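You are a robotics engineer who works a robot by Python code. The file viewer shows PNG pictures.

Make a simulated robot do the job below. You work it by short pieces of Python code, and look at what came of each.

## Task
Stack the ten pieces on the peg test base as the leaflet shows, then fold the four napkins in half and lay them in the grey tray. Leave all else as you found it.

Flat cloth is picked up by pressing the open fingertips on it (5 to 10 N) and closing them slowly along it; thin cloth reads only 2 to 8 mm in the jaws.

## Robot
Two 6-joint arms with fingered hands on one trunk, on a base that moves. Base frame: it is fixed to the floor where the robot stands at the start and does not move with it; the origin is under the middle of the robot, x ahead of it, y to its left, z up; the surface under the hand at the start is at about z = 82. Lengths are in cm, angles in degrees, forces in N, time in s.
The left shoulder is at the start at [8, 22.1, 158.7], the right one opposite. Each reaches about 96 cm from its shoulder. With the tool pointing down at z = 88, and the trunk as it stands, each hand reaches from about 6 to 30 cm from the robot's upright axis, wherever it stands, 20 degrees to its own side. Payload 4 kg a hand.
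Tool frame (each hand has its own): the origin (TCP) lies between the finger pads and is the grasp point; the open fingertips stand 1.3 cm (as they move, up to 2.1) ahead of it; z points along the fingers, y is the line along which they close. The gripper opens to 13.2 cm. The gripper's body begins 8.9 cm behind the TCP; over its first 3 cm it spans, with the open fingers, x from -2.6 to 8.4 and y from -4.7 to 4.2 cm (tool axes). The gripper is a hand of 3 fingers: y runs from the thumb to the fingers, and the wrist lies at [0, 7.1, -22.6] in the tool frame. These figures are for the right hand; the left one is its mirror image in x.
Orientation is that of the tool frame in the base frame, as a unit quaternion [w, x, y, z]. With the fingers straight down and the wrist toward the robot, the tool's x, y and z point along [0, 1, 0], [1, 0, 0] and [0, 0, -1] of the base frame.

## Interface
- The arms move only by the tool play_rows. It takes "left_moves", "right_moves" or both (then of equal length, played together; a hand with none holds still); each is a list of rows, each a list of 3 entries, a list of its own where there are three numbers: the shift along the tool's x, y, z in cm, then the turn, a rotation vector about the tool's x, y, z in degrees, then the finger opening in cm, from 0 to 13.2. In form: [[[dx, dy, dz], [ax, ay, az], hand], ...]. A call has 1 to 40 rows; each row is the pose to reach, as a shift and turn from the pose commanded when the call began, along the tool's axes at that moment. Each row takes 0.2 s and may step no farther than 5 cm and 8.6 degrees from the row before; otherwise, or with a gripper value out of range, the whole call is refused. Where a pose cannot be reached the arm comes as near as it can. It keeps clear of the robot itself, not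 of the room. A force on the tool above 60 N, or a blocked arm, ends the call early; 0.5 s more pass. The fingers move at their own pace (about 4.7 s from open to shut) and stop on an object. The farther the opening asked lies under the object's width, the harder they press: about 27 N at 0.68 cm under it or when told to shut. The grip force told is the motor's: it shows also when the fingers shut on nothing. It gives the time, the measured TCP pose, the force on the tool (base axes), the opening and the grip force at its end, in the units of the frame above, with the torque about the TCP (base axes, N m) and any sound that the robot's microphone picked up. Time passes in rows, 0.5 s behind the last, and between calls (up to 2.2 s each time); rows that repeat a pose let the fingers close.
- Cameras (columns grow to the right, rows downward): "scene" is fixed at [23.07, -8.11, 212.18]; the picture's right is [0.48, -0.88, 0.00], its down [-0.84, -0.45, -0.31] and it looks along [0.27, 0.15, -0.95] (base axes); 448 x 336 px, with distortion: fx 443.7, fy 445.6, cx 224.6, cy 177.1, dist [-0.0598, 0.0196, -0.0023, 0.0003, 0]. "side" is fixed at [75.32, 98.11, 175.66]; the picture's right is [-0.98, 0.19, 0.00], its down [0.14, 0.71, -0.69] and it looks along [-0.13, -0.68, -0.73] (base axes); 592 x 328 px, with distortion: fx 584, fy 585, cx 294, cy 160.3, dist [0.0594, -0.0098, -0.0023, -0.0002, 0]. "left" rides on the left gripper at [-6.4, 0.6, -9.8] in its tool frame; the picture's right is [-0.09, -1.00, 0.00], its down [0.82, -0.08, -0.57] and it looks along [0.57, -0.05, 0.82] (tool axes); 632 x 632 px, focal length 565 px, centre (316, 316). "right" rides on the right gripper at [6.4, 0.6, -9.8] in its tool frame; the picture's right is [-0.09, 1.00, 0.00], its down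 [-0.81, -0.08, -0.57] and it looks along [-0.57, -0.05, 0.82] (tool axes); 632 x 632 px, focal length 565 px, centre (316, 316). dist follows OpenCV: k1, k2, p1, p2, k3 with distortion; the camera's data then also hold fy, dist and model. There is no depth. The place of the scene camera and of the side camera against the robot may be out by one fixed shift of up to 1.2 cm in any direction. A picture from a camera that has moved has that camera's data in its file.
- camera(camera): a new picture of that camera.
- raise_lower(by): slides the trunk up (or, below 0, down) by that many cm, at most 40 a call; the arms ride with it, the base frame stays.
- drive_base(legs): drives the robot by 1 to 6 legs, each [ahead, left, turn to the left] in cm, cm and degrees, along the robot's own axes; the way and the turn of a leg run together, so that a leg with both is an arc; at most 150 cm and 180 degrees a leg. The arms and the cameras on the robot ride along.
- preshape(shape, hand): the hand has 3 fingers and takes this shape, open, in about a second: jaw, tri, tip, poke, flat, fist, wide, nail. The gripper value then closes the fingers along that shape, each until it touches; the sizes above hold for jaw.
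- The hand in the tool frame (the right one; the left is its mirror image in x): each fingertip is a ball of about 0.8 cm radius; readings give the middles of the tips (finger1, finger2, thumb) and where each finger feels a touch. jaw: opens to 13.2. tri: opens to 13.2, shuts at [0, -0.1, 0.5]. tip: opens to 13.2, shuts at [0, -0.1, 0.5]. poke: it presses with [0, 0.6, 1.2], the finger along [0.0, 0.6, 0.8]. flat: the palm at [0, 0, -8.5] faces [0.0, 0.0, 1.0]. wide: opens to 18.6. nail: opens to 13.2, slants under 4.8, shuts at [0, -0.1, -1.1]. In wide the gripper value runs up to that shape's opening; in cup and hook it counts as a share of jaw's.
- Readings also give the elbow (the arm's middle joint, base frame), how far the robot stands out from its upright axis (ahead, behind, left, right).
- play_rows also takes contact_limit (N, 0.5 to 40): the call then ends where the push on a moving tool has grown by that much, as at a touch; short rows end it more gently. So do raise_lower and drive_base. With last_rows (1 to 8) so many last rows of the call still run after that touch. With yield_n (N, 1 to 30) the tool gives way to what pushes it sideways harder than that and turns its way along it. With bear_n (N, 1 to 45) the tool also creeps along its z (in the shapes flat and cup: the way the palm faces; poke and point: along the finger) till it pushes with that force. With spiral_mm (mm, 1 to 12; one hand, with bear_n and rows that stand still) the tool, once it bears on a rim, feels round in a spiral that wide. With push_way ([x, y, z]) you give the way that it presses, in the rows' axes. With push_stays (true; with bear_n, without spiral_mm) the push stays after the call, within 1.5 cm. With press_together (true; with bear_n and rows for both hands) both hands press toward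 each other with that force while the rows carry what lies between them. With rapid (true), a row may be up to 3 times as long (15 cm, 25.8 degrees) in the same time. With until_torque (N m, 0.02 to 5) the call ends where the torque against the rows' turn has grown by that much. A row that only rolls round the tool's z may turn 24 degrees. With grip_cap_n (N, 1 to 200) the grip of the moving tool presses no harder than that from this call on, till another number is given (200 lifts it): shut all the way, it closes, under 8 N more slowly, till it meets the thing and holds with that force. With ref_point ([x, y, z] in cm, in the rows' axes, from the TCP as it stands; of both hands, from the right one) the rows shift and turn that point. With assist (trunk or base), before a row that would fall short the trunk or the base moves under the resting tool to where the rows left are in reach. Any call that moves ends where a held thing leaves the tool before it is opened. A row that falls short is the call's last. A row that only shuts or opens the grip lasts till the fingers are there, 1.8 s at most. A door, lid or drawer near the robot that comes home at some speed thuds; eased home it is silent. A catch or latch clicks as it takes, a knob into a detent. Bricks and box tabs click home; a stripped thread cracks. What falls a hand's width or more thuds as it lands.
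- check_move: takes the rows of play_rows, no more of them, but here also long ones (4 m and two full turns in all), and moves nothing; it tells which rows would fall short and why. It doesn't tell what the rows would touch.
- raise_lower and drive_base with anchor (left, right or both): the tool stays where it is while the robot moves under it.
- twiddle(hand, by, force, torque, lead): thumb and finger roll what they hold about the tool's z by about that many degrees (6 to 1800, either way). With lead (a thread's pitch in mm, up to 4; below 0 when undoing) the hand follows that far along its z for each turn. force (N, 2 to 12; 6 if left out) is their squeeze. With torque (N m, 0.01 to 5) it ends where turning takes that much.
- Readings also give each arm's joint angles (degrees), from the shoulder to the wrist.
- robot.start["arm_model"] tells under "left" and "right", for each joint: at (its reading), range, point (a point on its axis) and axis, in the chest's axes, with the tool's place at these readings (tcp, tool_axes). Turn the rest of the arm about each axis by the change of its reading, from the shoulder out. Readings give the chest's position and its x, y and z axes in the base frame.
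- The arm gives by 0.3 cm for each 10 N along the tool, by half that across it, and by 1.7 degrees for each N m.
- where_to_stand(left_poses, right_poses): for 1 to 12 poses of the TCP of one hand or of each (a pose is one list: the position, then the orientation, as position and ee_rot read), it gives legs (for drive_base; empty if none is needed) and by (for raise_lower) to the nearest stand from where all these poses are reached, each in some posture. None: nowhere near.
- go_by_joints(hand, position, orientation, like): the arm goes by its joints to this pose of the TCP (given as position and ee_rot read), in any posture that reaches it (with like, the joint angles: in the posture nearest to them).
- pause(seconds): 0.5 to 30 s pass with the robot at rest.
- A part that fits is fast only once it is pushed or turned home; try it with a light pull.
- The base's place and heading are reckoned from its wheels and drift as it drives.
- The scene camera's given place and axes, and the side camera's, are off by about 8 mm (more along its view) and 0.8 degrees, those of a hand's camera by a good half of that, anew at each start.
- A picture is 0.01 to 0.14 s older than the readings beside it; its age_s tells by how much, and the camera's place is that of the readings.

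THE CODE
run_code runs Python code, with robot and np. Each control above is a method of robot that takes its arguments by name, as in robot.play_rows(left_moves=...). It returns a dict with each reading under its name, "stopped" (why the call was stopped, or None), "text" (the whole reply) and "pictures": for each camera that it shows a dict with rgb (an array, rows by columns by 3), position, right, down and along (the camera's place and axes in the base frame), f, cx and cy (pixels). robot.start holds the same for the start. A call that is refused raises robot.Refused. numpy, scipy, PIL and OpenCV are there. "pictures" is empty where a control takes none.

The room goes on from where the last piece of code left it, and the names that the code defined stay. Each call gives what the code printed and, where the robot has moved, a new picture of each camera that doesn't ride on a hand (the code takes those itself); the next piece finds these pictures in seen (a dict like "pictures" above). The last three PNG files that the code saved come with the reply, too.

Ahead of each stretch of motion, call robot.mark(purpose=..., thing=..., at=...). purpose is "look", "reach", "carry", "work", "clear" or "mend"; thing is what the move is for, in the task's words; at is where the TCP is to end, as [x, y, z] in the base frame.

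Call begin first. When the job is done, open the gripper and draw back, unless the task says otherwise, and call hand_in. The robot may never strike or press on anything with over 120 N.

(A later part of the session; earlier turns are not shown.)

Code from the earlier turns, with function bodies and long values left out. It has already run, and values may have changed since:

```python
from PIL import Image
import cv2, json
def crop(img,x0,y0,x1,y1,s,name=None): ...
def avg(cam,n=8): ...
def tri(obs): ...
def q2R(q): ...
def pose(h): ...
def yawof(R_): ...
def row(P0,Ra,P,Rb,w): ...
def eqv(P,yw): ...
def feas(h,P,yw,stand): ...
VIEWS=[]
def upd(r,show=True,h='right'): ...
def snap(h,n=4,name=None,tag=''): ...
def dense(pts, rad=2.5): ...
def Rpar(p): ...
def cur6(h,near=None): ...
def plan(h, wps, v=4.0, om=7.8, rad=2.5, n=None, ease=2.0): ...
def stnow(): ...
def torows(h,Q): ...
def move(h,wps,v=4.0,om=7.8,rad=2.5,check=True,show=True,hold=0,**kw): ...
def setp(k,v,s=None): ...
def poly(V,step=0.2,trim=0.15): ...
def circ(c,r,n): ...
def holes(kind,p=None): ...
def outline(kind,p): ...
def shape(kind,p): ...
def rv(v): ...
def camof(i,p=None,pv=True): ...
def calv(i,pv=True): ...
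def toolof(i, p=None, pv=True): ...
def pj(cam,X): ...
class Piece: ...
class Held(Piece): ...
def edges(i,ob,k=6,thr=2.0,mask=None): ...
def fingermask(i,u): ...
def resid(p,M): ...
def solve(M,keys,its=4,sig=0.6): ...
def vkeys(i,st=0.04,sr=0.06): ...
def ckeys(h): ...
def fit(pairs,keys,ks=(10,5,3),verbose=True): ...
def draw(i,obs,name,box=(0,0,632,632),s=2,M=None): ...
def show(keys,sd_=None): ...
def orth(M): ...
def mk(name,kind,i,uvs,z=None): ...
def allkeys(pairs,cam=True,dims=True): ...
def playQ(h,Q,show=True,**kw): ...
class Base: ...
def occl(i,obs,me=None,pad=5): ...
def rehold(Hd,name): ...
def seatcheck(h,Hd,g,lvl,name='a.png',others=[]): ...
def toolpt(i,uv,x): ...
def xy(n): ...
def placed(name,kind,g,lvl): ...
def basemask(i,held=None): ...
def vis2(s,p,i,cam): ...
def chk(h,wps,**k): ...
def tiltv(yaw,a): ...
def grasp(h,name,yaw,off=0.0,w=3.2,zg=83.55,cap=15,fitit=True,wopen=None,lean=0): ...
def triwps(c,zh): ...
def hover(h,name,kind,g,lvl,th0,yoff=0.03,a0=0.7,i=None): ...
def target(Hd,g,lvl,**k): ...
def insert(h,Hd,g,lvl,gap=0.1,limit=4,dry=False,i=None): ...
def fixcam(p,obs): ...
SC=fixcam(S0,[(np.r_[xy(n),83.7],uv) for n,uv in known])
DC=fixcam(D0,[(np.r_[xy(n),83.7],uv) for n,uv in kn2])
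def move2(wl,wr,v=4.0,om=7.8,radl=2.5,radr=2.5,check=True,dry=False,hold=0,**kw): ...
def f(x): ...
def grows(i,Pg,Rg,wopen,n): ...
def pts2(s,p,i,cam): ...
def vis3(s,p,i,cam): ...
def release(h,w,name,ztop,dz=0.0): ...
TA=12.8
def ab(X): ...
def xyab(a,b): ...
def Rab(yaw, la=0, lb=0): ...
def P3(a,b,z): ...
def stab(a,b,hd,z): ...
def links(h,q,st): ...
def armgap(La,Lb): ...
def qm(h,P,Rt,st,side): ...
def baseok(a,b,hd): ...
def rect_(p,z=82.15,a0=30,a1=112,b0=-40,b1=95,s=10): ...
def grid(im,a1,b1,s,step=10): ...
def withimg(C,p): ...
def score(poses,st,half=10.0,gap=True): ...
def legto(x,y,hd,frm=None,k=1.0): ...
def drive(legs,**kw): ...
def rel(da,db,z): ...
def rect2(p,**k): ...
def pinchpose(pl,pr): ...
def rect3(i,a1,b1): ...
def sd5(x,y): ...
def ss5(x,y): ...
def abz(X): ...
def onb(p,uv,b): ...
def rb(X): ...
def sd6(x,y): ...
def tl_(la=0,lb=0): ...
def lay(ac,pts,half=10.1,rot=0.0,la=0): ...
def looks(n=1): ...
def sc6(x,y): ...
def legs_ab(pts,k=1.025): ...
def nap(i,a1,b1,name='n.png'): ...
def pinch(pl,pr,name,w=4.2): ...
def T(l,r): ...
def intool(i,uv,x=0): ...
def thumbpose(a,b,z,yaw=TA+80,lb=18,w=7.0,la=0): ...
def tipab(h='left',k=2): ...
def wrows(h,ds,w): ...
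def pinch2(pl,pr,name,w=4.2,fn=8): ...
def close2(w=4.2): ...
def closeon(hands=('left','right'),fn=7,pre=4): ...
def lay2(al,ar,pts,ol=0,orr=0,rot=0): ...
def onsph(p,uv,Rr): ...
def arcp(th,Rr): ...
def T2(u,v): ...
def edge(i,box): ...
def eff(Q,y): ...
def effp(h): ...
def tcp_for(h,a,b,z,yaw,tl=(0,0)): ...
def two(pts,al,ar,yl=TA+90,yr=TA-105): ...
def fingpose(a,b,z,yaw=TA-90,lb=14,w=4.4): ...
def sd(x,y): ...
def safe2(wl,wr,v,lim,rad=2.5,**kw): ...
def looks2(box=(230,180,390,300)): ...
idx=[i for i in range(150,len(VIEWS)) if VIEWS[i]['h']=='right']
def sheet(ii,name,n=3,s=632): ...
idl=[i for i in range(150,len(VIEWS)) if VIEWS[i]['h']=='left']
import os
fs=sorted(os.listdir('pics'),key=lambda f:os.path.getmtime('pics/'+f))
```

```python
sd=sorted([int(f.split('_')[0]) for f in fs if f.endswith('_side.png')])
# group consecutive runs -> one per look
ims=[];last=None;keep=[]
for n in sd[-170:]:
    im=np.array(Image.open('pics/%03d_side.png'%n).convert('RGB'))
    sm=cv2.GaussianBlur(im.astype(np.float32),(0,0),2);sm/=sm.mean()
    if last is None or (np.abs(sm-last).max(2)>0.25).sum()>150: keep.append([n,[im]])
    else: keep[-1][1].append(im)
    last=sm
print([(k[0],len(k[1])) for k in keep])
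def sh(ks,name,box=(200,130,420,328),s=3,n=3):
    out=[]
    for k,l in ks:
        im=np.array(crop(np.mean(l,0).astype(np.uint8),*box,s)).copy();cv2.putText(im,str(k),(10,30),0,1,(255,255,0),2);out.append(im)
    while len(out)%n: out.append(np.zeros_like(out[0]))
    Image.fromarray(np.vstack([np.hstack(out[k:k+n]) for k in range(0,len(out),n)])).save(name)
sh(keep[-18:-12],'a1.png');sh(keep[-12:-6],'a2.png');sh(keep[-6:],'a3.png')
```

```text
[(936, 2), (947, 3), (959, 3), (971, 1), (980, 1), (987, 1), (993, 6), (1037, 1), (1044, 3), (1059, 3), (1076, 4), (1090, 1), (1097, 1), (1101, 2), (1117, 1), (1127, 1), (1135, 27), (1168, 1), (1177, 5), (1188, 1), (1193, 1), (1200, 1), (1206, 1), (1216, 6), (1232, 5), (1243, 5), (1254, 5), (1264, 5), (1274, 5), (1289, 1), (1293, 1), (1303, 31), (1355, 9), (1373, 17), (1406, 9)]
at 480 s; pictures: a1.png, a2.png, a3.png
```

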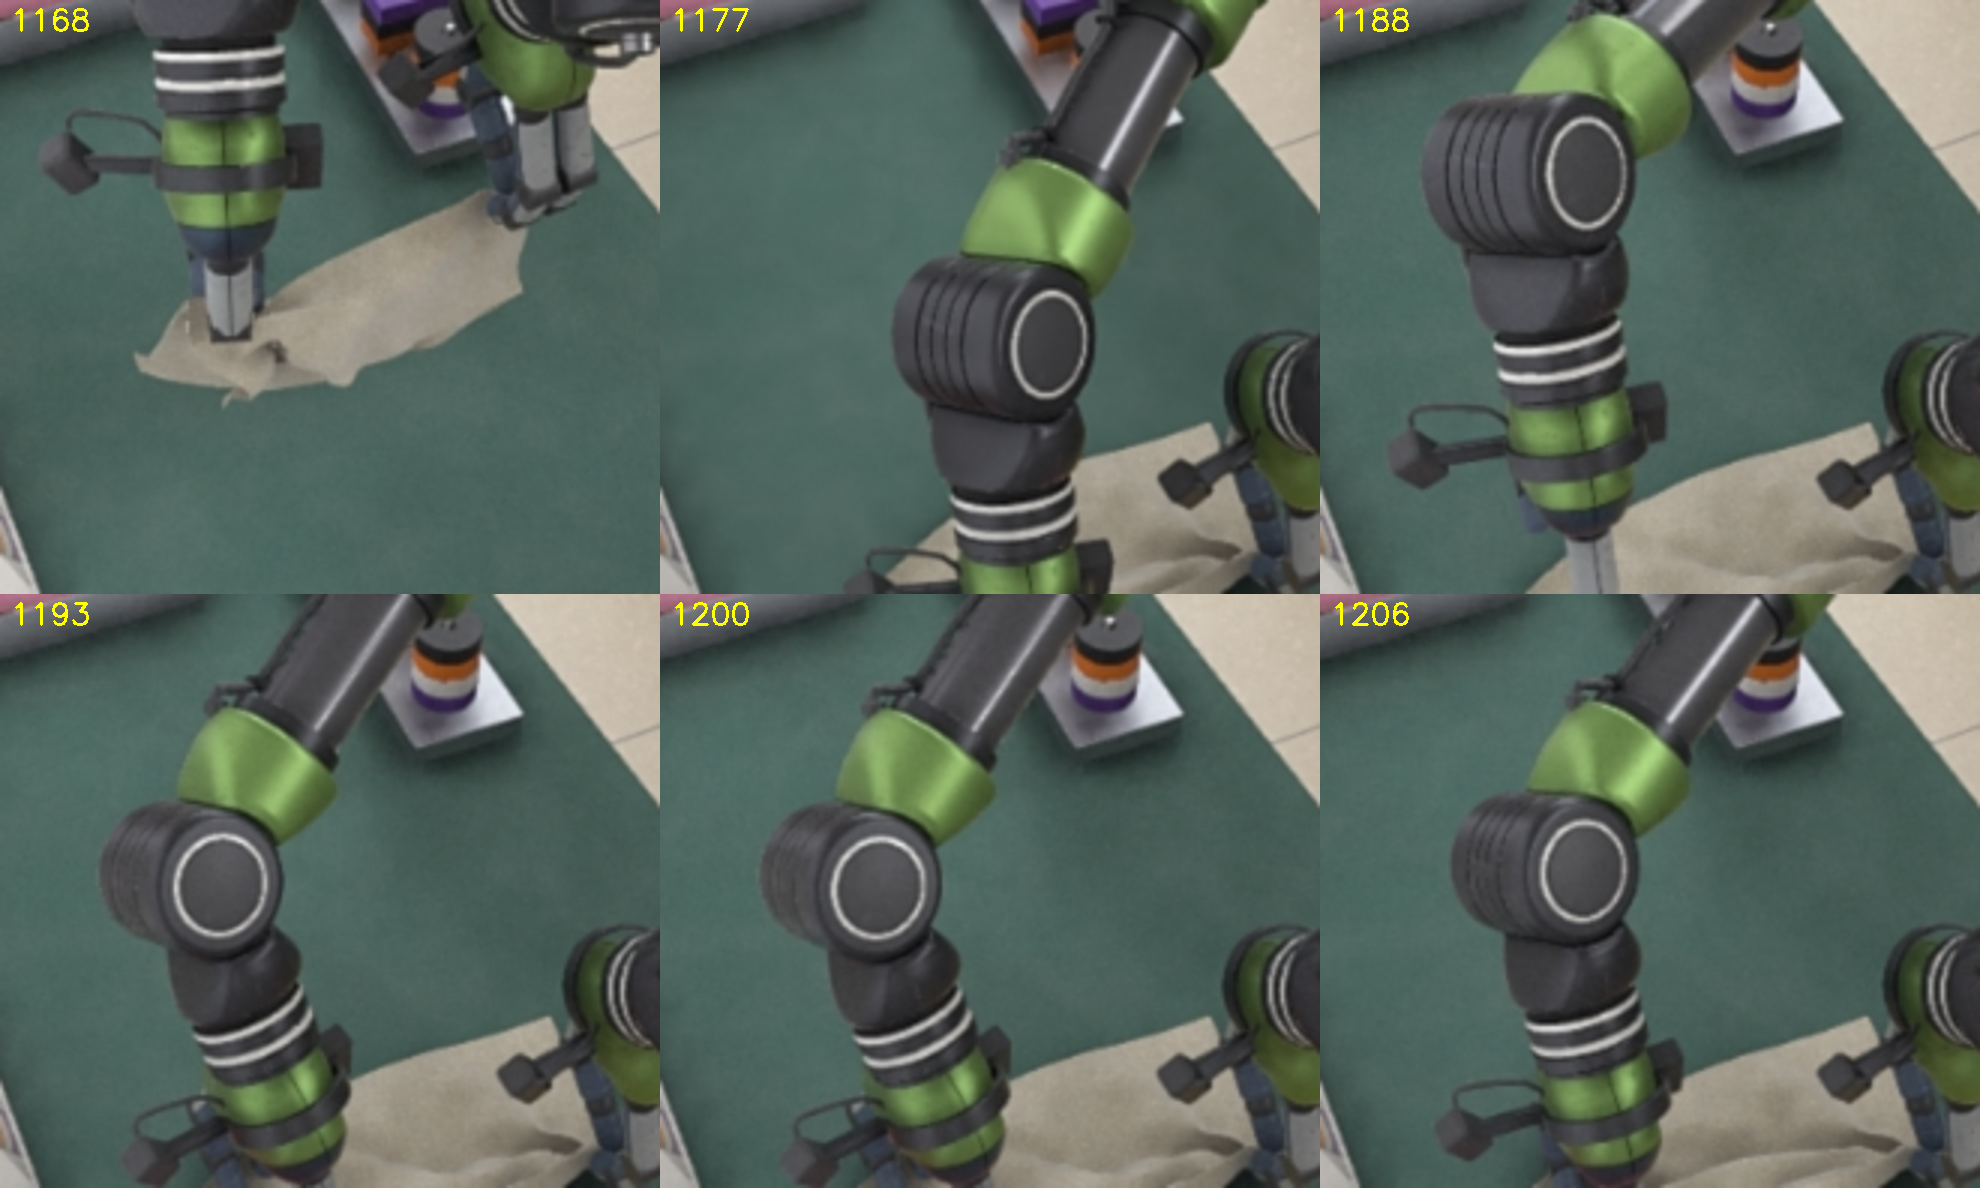

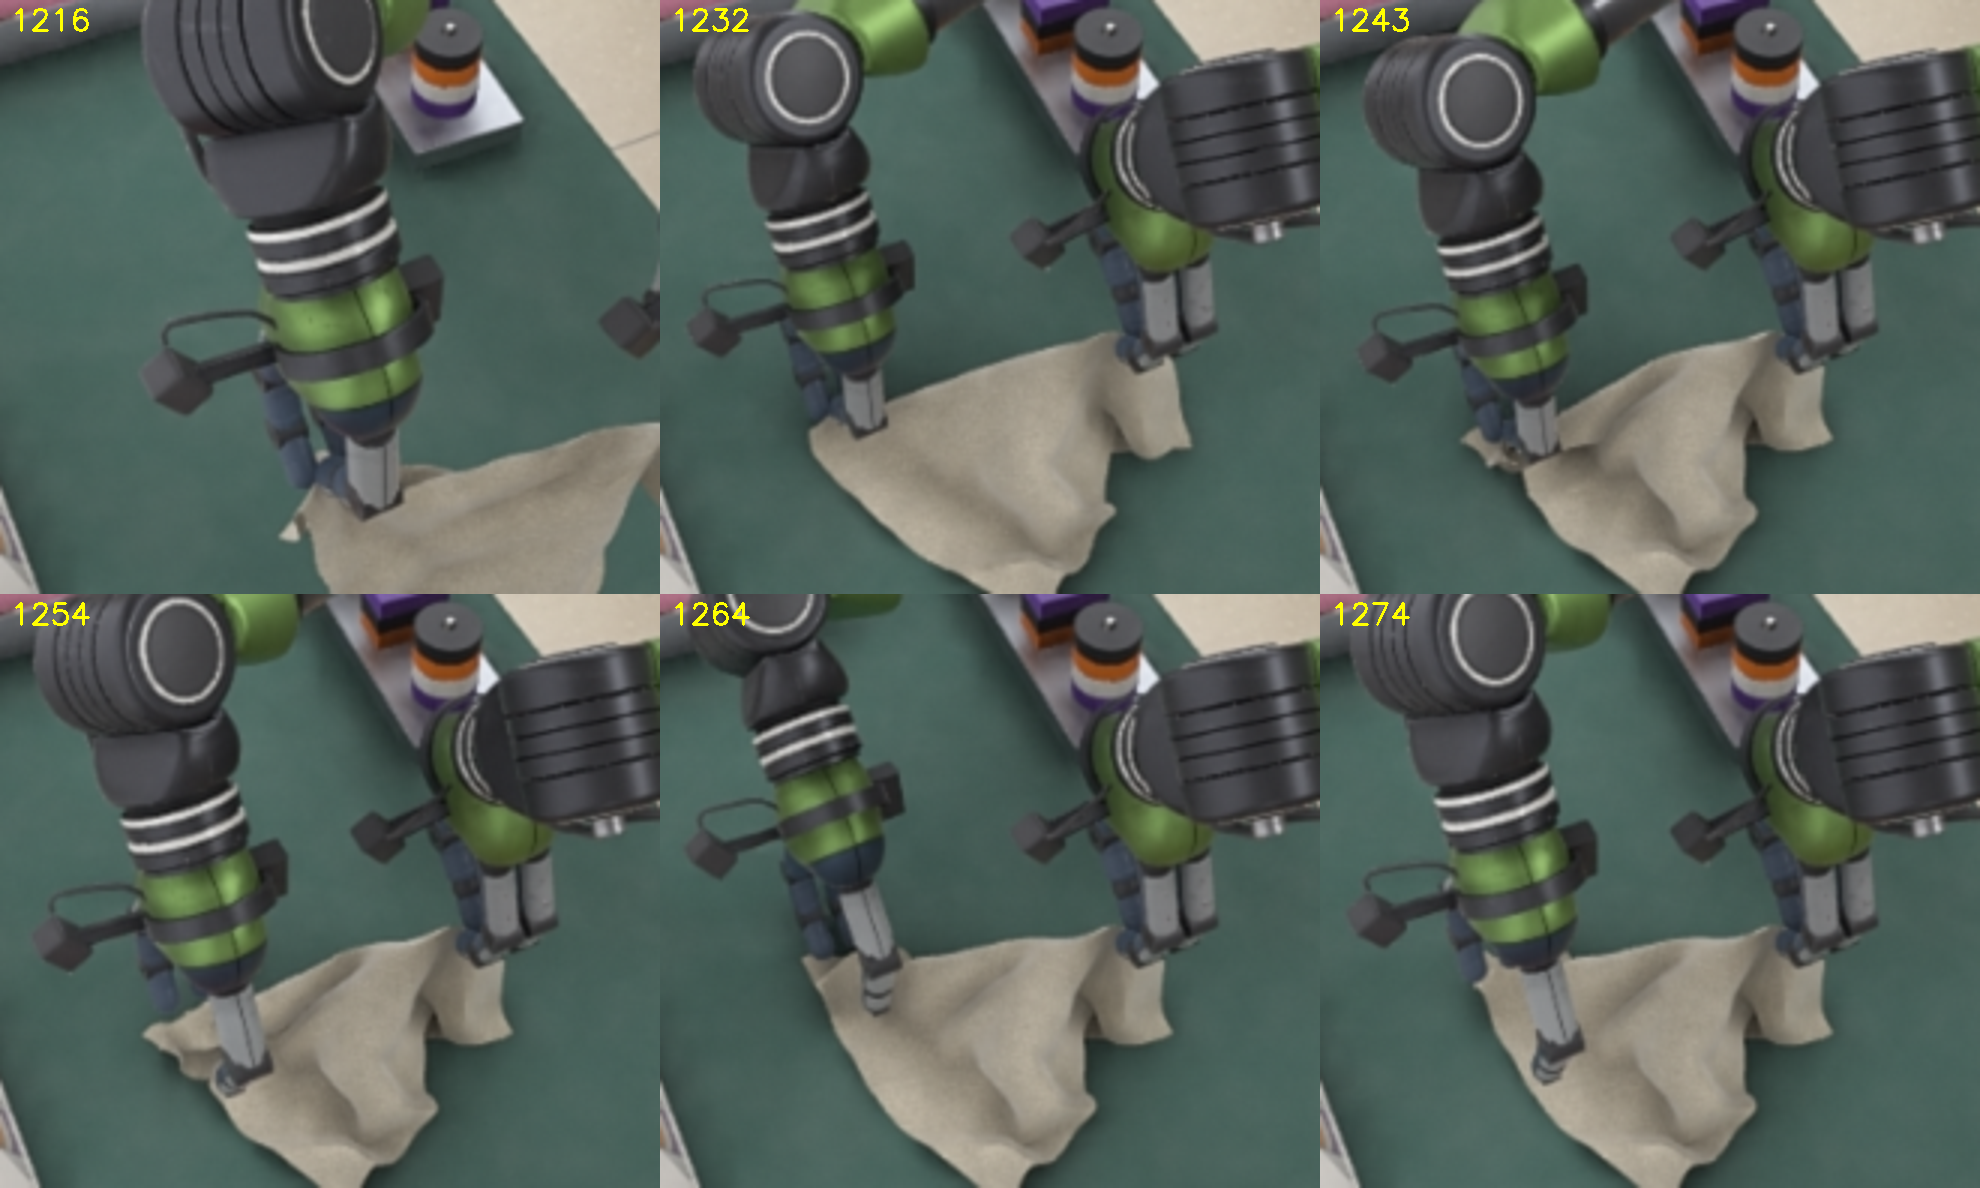

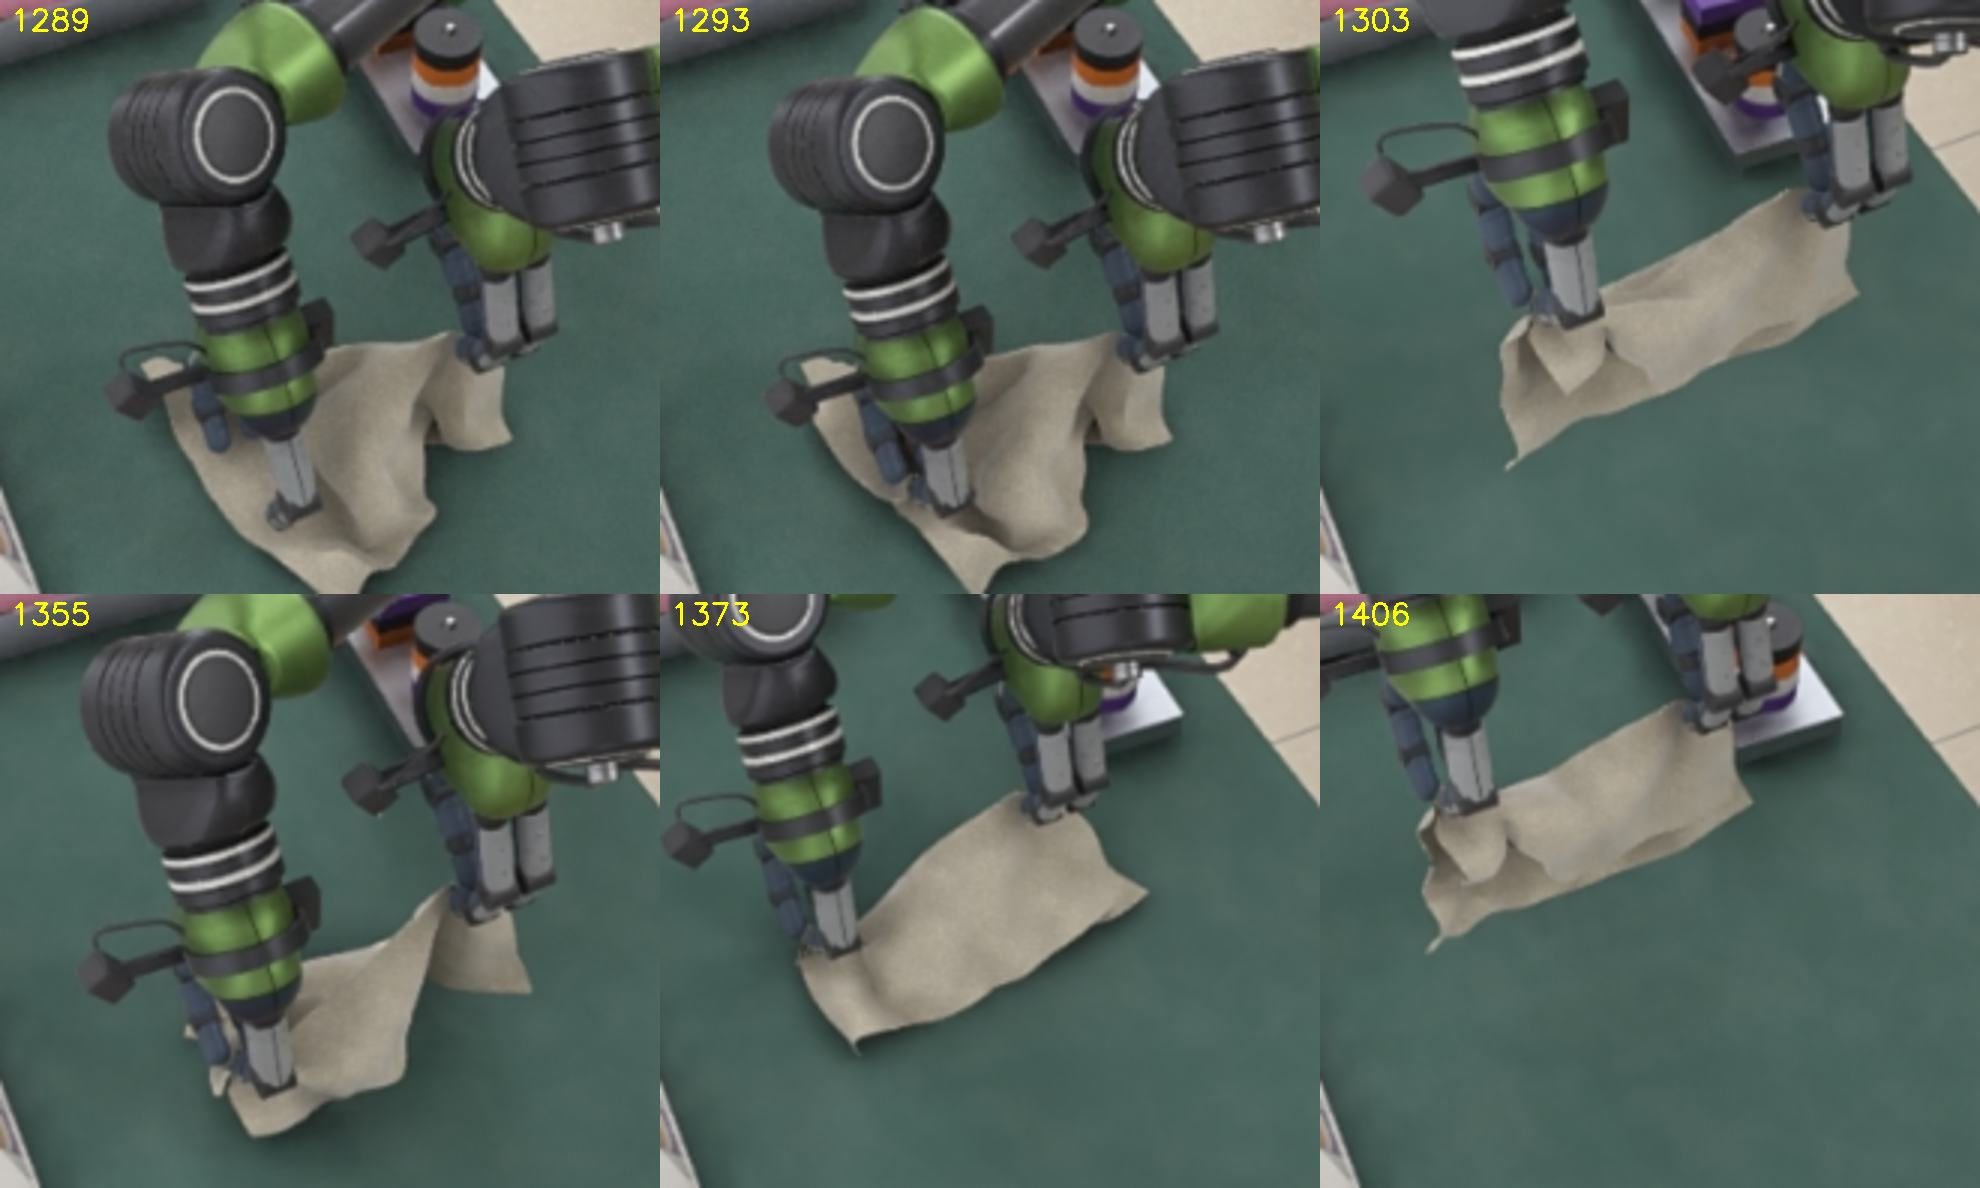

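```python
def ld(cam,n0,n1):
    l=[np.array(Image.open('pics/'+f).convert('RGB')) for f in fs if f.endswith('_'+cam+'.png') and n0<=int(f.split('_')[0])<=n1];return np.mean(l,0).astype(np.uint8)
def wi(C,im): p=dict(C);p['rgb']=im;return p
kw=dict(z=82.3,a0=48,a1=88,b0=5,b1=45,s=16)
A=[rect_(wi(DC,ld('side',1274,1288)),**kw),rect_(wi(SC,ld('scene',1274,1288)),**kw),rect_(calv(170),**kw)]
B=[rect_(wi(DC,ld('side',1373,1405)),**kw),rect_(calv(167),**kw),rect_(calv(157),z=82.3,a0=48,a1=88,b0=18,b1=58,s=16)]
def gr(im,s=16):
    im=im.copy()
    for k in range(0,im.shape[0],5*s): cv2.line(im,(0,k),(im.shape[1],k),(255,255,0),1) if 0 else None
    for i in range(0,im.shape[0],5*s):
        for j in range(0,im.shape[1],5*s): cv2.circle(im,(j,i),2,(255,255,0),-1)
    return im
Image.fromarray(np.vstack([np.hstack([gr(x) for x in A]),np.hstack([gr(x) for x in B])])).save('a1.png')
Image.fromarray(gr(rect_(wi(SC,ld('scene',0,3)),z=82.3,a0=35,a1=110,b0=0,b1=90,s=16))).save('a2.png')
```

```text
at 480 s; pictures: a1.png, a2.png
```

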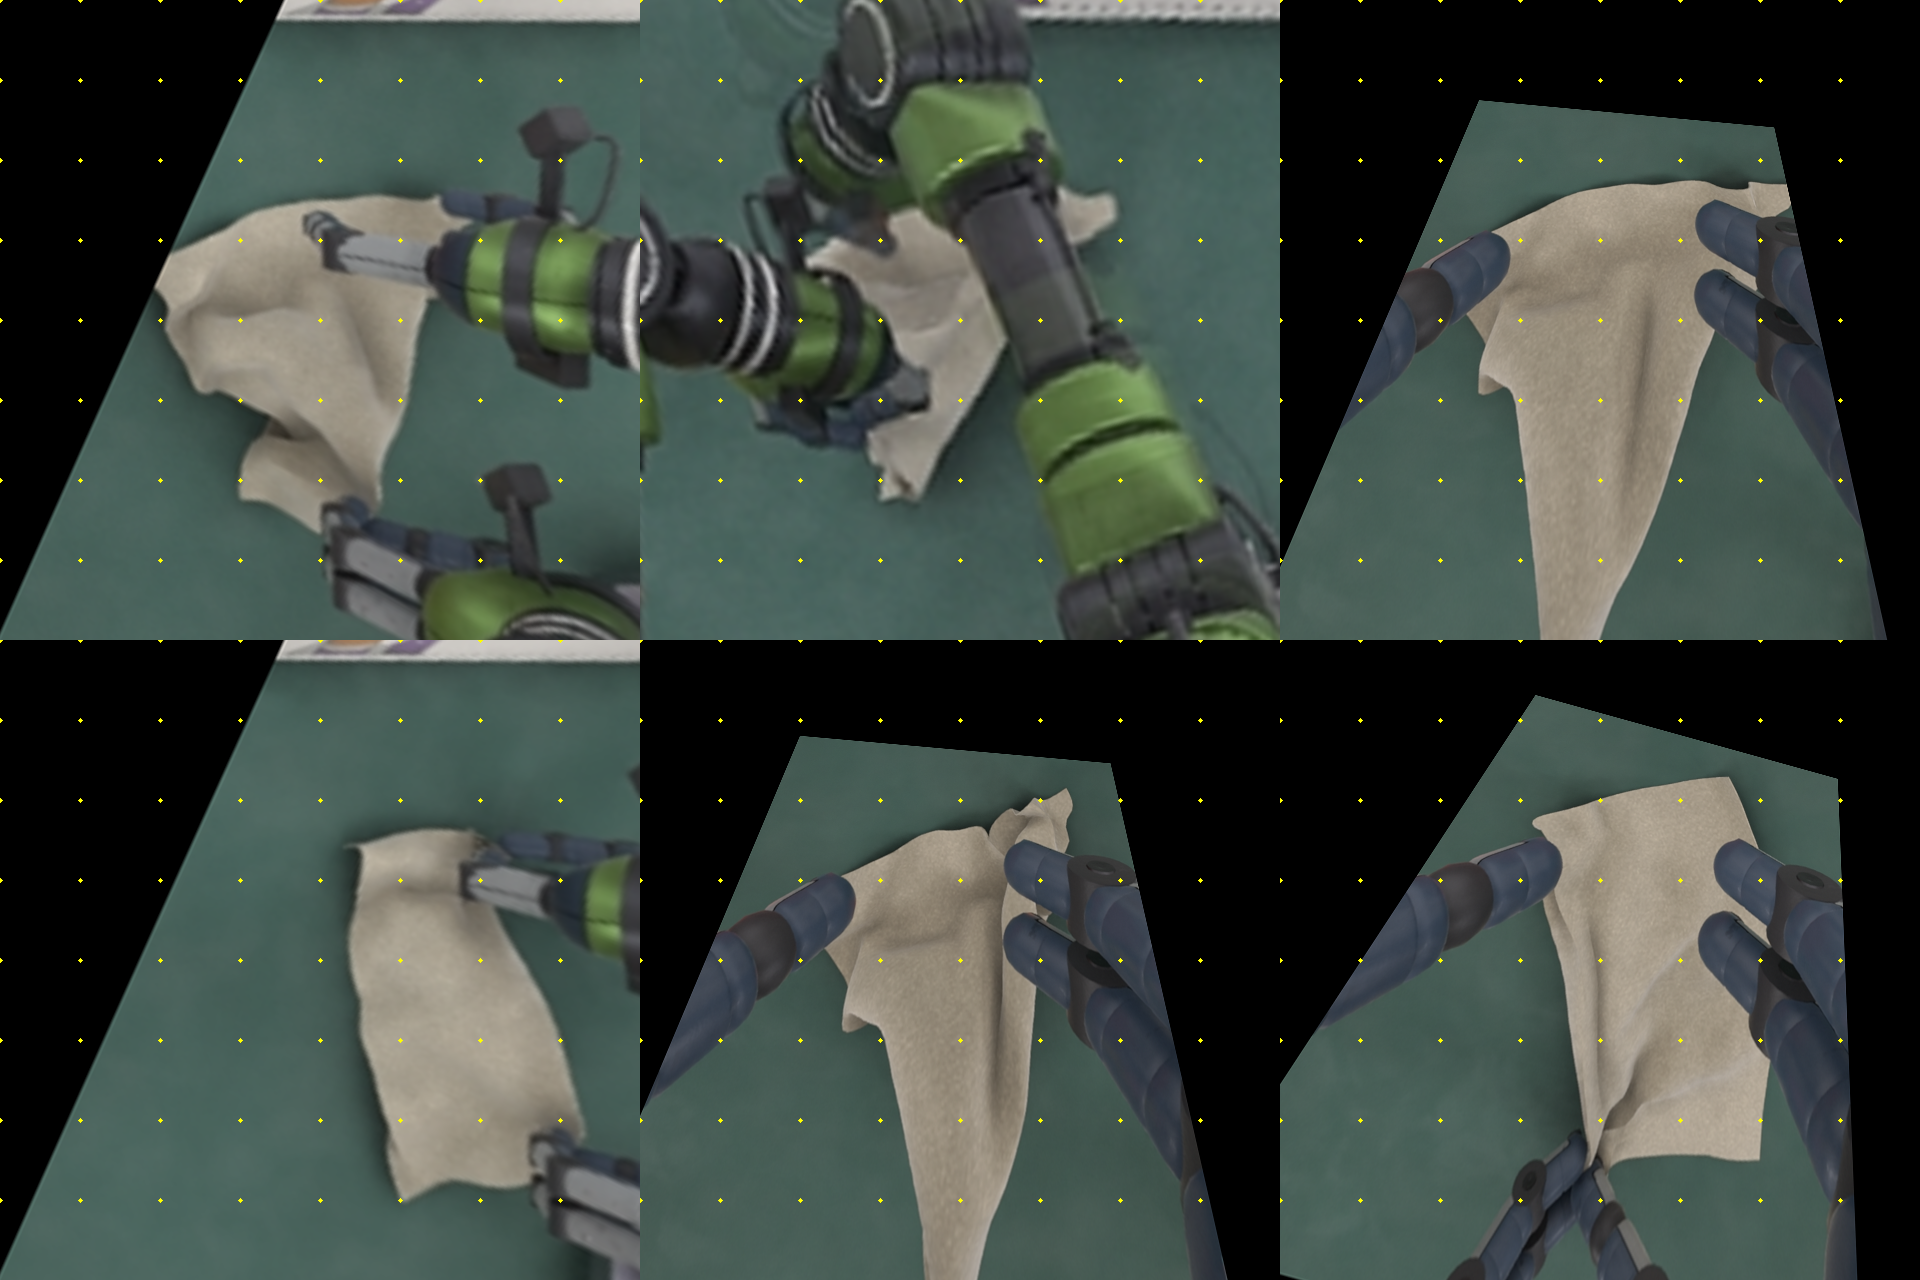

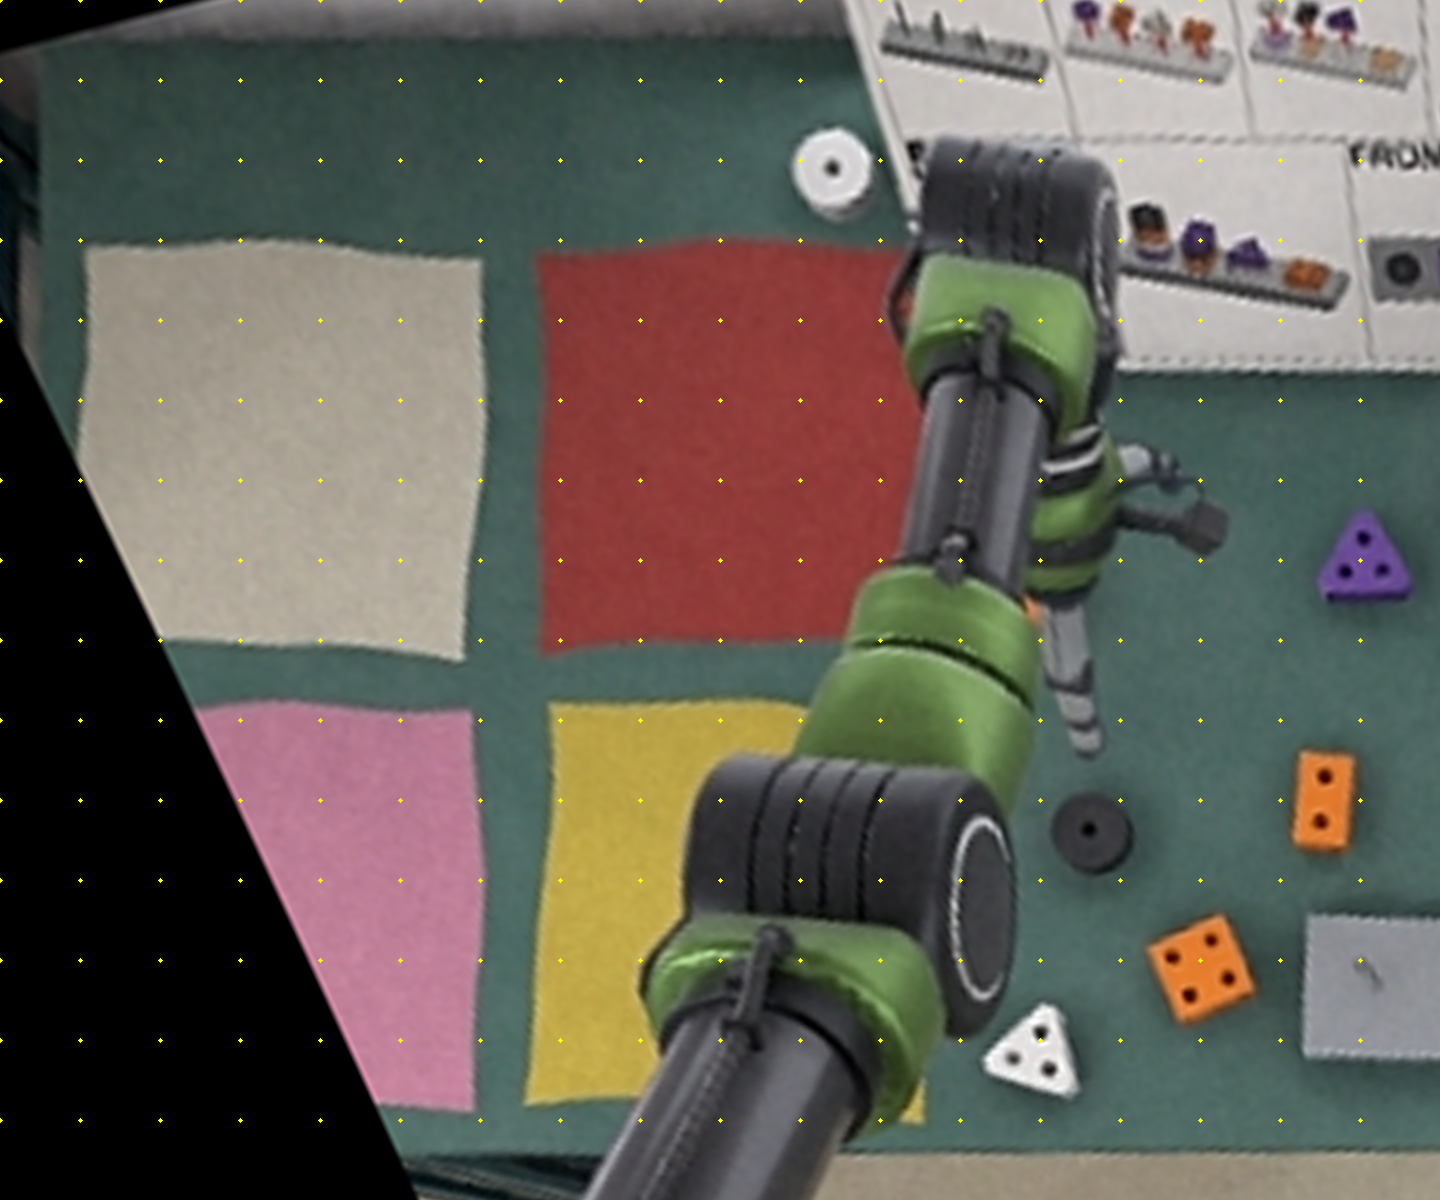

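```python
Dh=withimg(DC,avg('side',16));v=snap('right',n=6);i=len(VIEWS)-1;vc=calv(i)
E=effp('right');print(abz(E))
for nm,u1,u2 in [('flapfold',(151,199),(210+305/8,140+690/8)),('righttip',(231,23),(210+210/8,140+878/8))]:
    X,e=tri([(vc,u1),(Dh,u2)]);print(nm,abz(X),np.round(e,2),'dist from pinch',np.linalg.norm(X-E))
def enh(im,s):
    g=cv2.cvtColor(im,cv2.COLOR_RGB2LAB);g[...,0]=cv2.createCLAHE(3.0,(3,3)).apply(g[...,0]);return cv2.resize(cv2.cvtColor(g,cv2.COLOR_LAB2RGB),None,fx=s,fy=s,interpolation=cv2.INTER_CUBIC)
Image.fromarray(enh(Dh['rgb'][165:255,225:350],12)).save('a1.png')
Image.fromarray(enh(v['rgb'][0:632,120:420],2)).save('a2.png')
Image.fromarray(enh(ld('side',1373,1405)[185:295,240:375],11)).save('a3.png')
```

```text
[76.4 13.5 99. ]
flapfold [75.9 17.9 93.1] [0.06 0.06] dist from pinch 7.403969279015909
righttip [78.6 16.  84.8] [0.62 0.62] dist from pinch 14.598948090483642
at 480 s; pictures: a1.png, a2.png, a3.png
```

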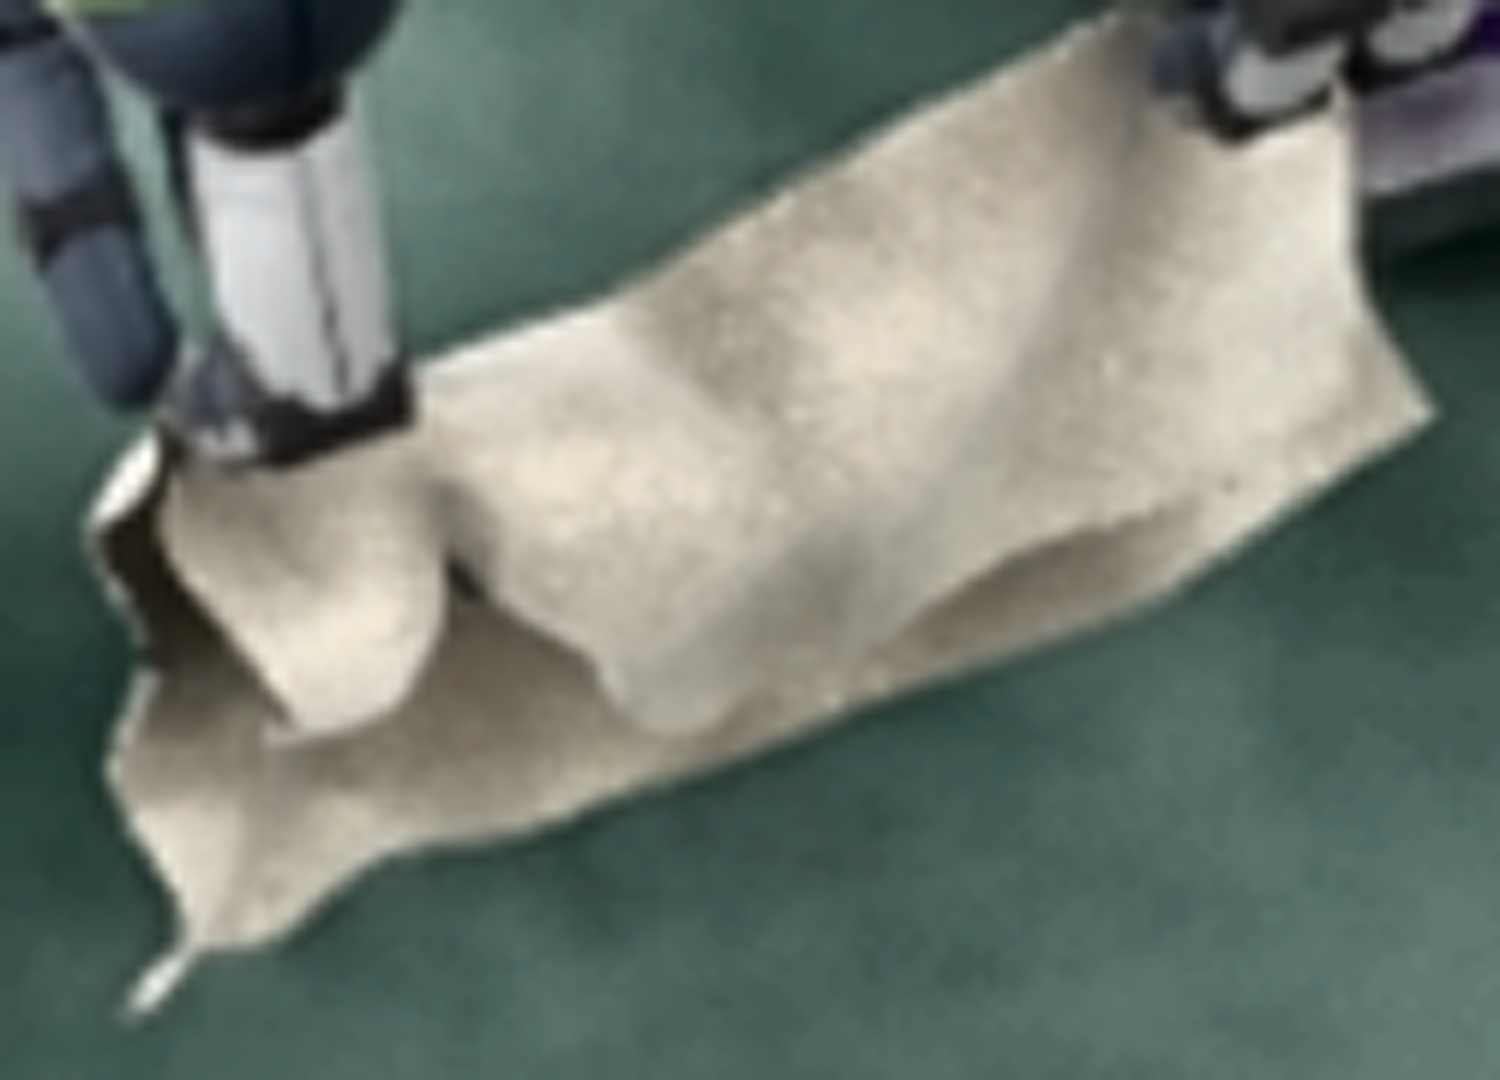

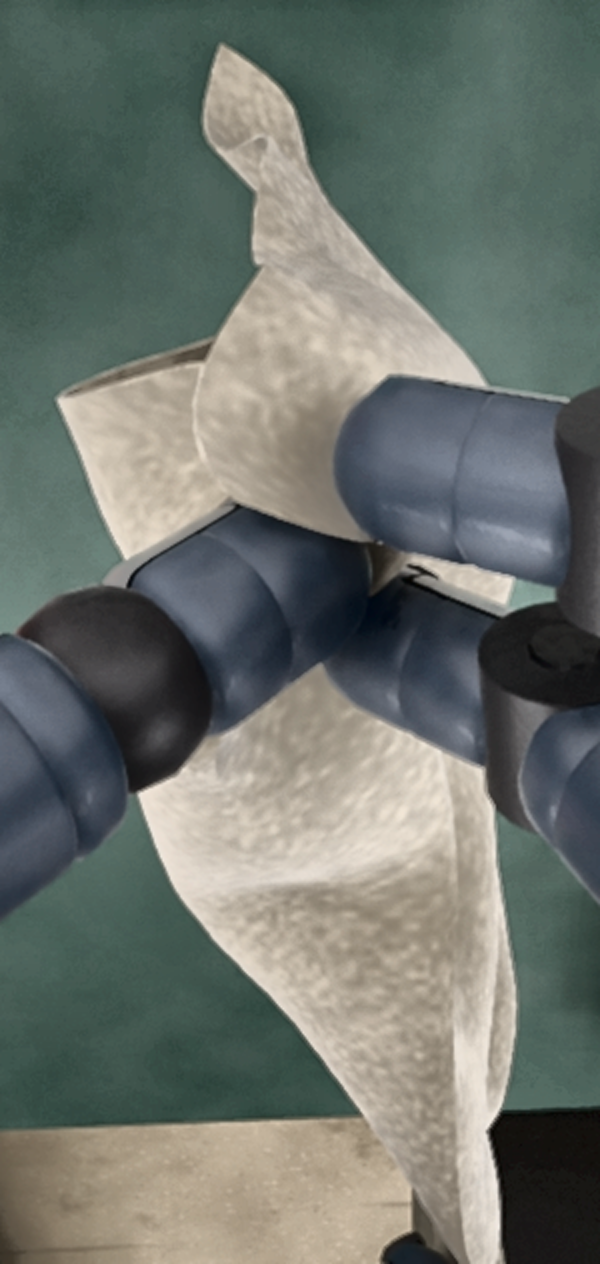

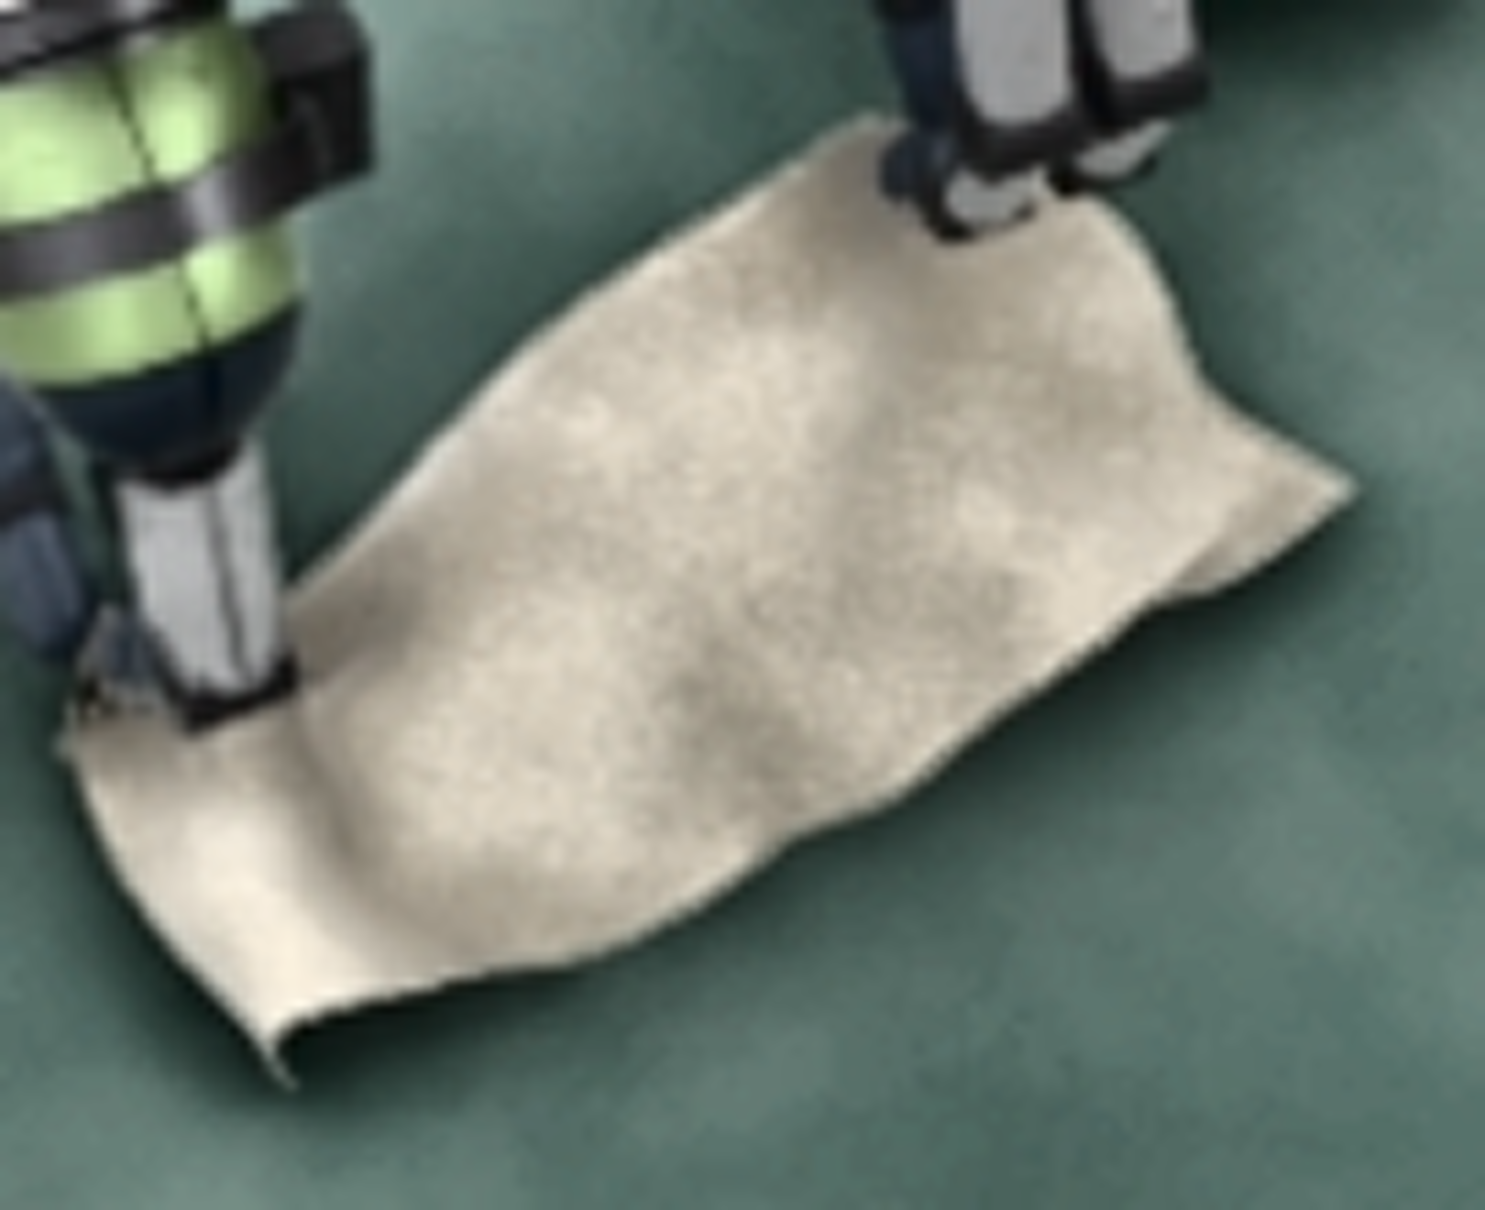

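```python
robot.mark(purpose='mend',thing='beige napkin',at=P3(77.2,17,84.4).tolist())
pts=[(8,98.8),(4.0,97.5),(4.6,94.5),(8.6,90),(13.2,86.2),(17,84.4)]
wl=[tcp_for('left',60.6,b,z,TA+90) for b,z in pts];wr=[tcp_for('right',77.2,b,z,TA-90) for b,z in pts]
r=safe2(wl,wr,1.4,17.2,rad=2.0)
looks2((210,150,370,270))
Image.fromarray(np.hstack([VIEWS[-2]['rgb'],VIEWS[-1]['rgb']])).save('r1.png')
```

```text
23 left hand would fall short: row 6, 7, 8, 9, 10 (row 6: the arm would meet the other arm; short by 1.1 cm and 0.0 degrees; another posture of the arm reaches the last pose; with assist the robot looks for a place from which the rows are in reach)
right hand would fall short: row 9 (row 9: the arm would meet the other arm; short by 0.7 cm and 0.0 degrees; the last pose is in reach with the trunk moved by -20.0 cm; with assist the robot looks for a place from which the rows are in reach)
[16.6 16.6 16.6 16.6 16.6 16.6 16.6 16.6 16.6 16.6 16.6 16.6 16.6 16.6 16.6 16.6 16.6 16.6 16.6 16.6 16.6 16.6 16.6]
Traceback (most recent call last):
  File "code179", line 5, in <module>
    r=safe2(wl,wr,1.4,17.2,rad=2.0)
  File "code167", line 9, in safe2
    return move2(wl,wr,v=v,radl=rad,radr=rad,**kw)
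  File "code42", line 10, in move2
    if 'fall short' in t: raise Exception(t)
                          ^^^^^^^^^^^^^^^^^^
Exception: left hand would fall short: row 6, 7, 8, 9, 10 (row 6: the arm would meet the other arm; short by 1.1 cm and 0.0 degrees; another posture of the arm reaches the last pose; with assist the robot looks for a place from which the rows are in reach)
right hand would fall short: row 9 (row 9: the arm would meet the other arm; short by 0.7 cm and 0.0 degrees; the last pose is in reach with the trunk moved by -20.0 cm; with assist the robot looks for a place from which the rows are in reach)
left fingertips at the last pose, as now bent (base frame): [[56.3, 30.6, 84.1], [54.0, 30.0, 84.1], [55.4, 29.3, 84.5]]
right fingertips at the last pose, as now bent (base frame): [[72.9, 33.1, 84.6], [70.4, 33.1, 84.0], [71.4, 34.3, 84.5]]
at 480 s; pictures: scene, side
```

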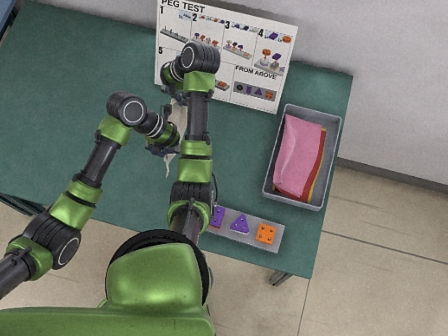

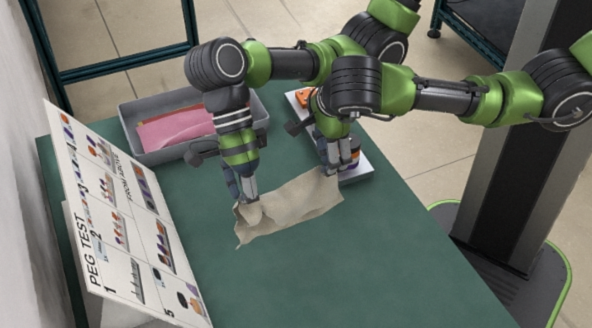

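```python
robot.mark(purpose='mend',thing='beige napkin',at=P3(72.6,26.5,84.4).tolist())
pts=[(-3.2,13.8,97),(-3.8,14.5,94.5),(-3.8,18.4,90),(-3.8,22.8,86.2),(-3.8,26.5,84.4)]
wl=[tcp_for('left',59.8+d,b,z,TA+90) for d,b,z in pts];wr=[tcp_for('right',76.4+d,b,z,TA-90) for d,b,z in pts]
r=safe2(wl,wr,1.3,17.2,rad=2.0)
looks2((250,200,410,320))
Image.fromarray(np.hstack([VIEWS[-2]['rgb'],VIEWS[-1]['rgb']])).save('r1.png')
```

```text
19 every row is in reach
[16.6 16.6 16.6 16.6 16.6 16.6 16.6 16.6 16.6 16.6 16.6 16.6 16.6 16.6 16.6 16.6 16.6 16.6 16.6]
t 484.4 left [48.85 36.97 84.5 ] yaw 102.97 tilt [-0.07 -0.35] F [-1.0, -0.5, 0.2] w 0.32 g 18.3 stop None base [2.13, 11.9, 41.8] chest 142.14
    ["left joints allow a turn about the tool's z of: [100.0, -70.0]", "right joints allow a turn about the tool's z of: [50.0, -60.0]"]
t 484.4 right [64.98 41.76 84.58] yaw -77.37 tilt [ 0.24 -0.09] F [1.1, 0.2, 0.4] w 0.54 g 22.3 stop None base [2.13, 11.9, 41.8] chest 142.14
    ["left joints allow a turn about the tool's z of: [100.0, -70.0]", "right joints allow a turn about the tool's z of: [50.0, -60.0]"]
185
at 485 s; pictures: scene, side, s.png, r1.png
```

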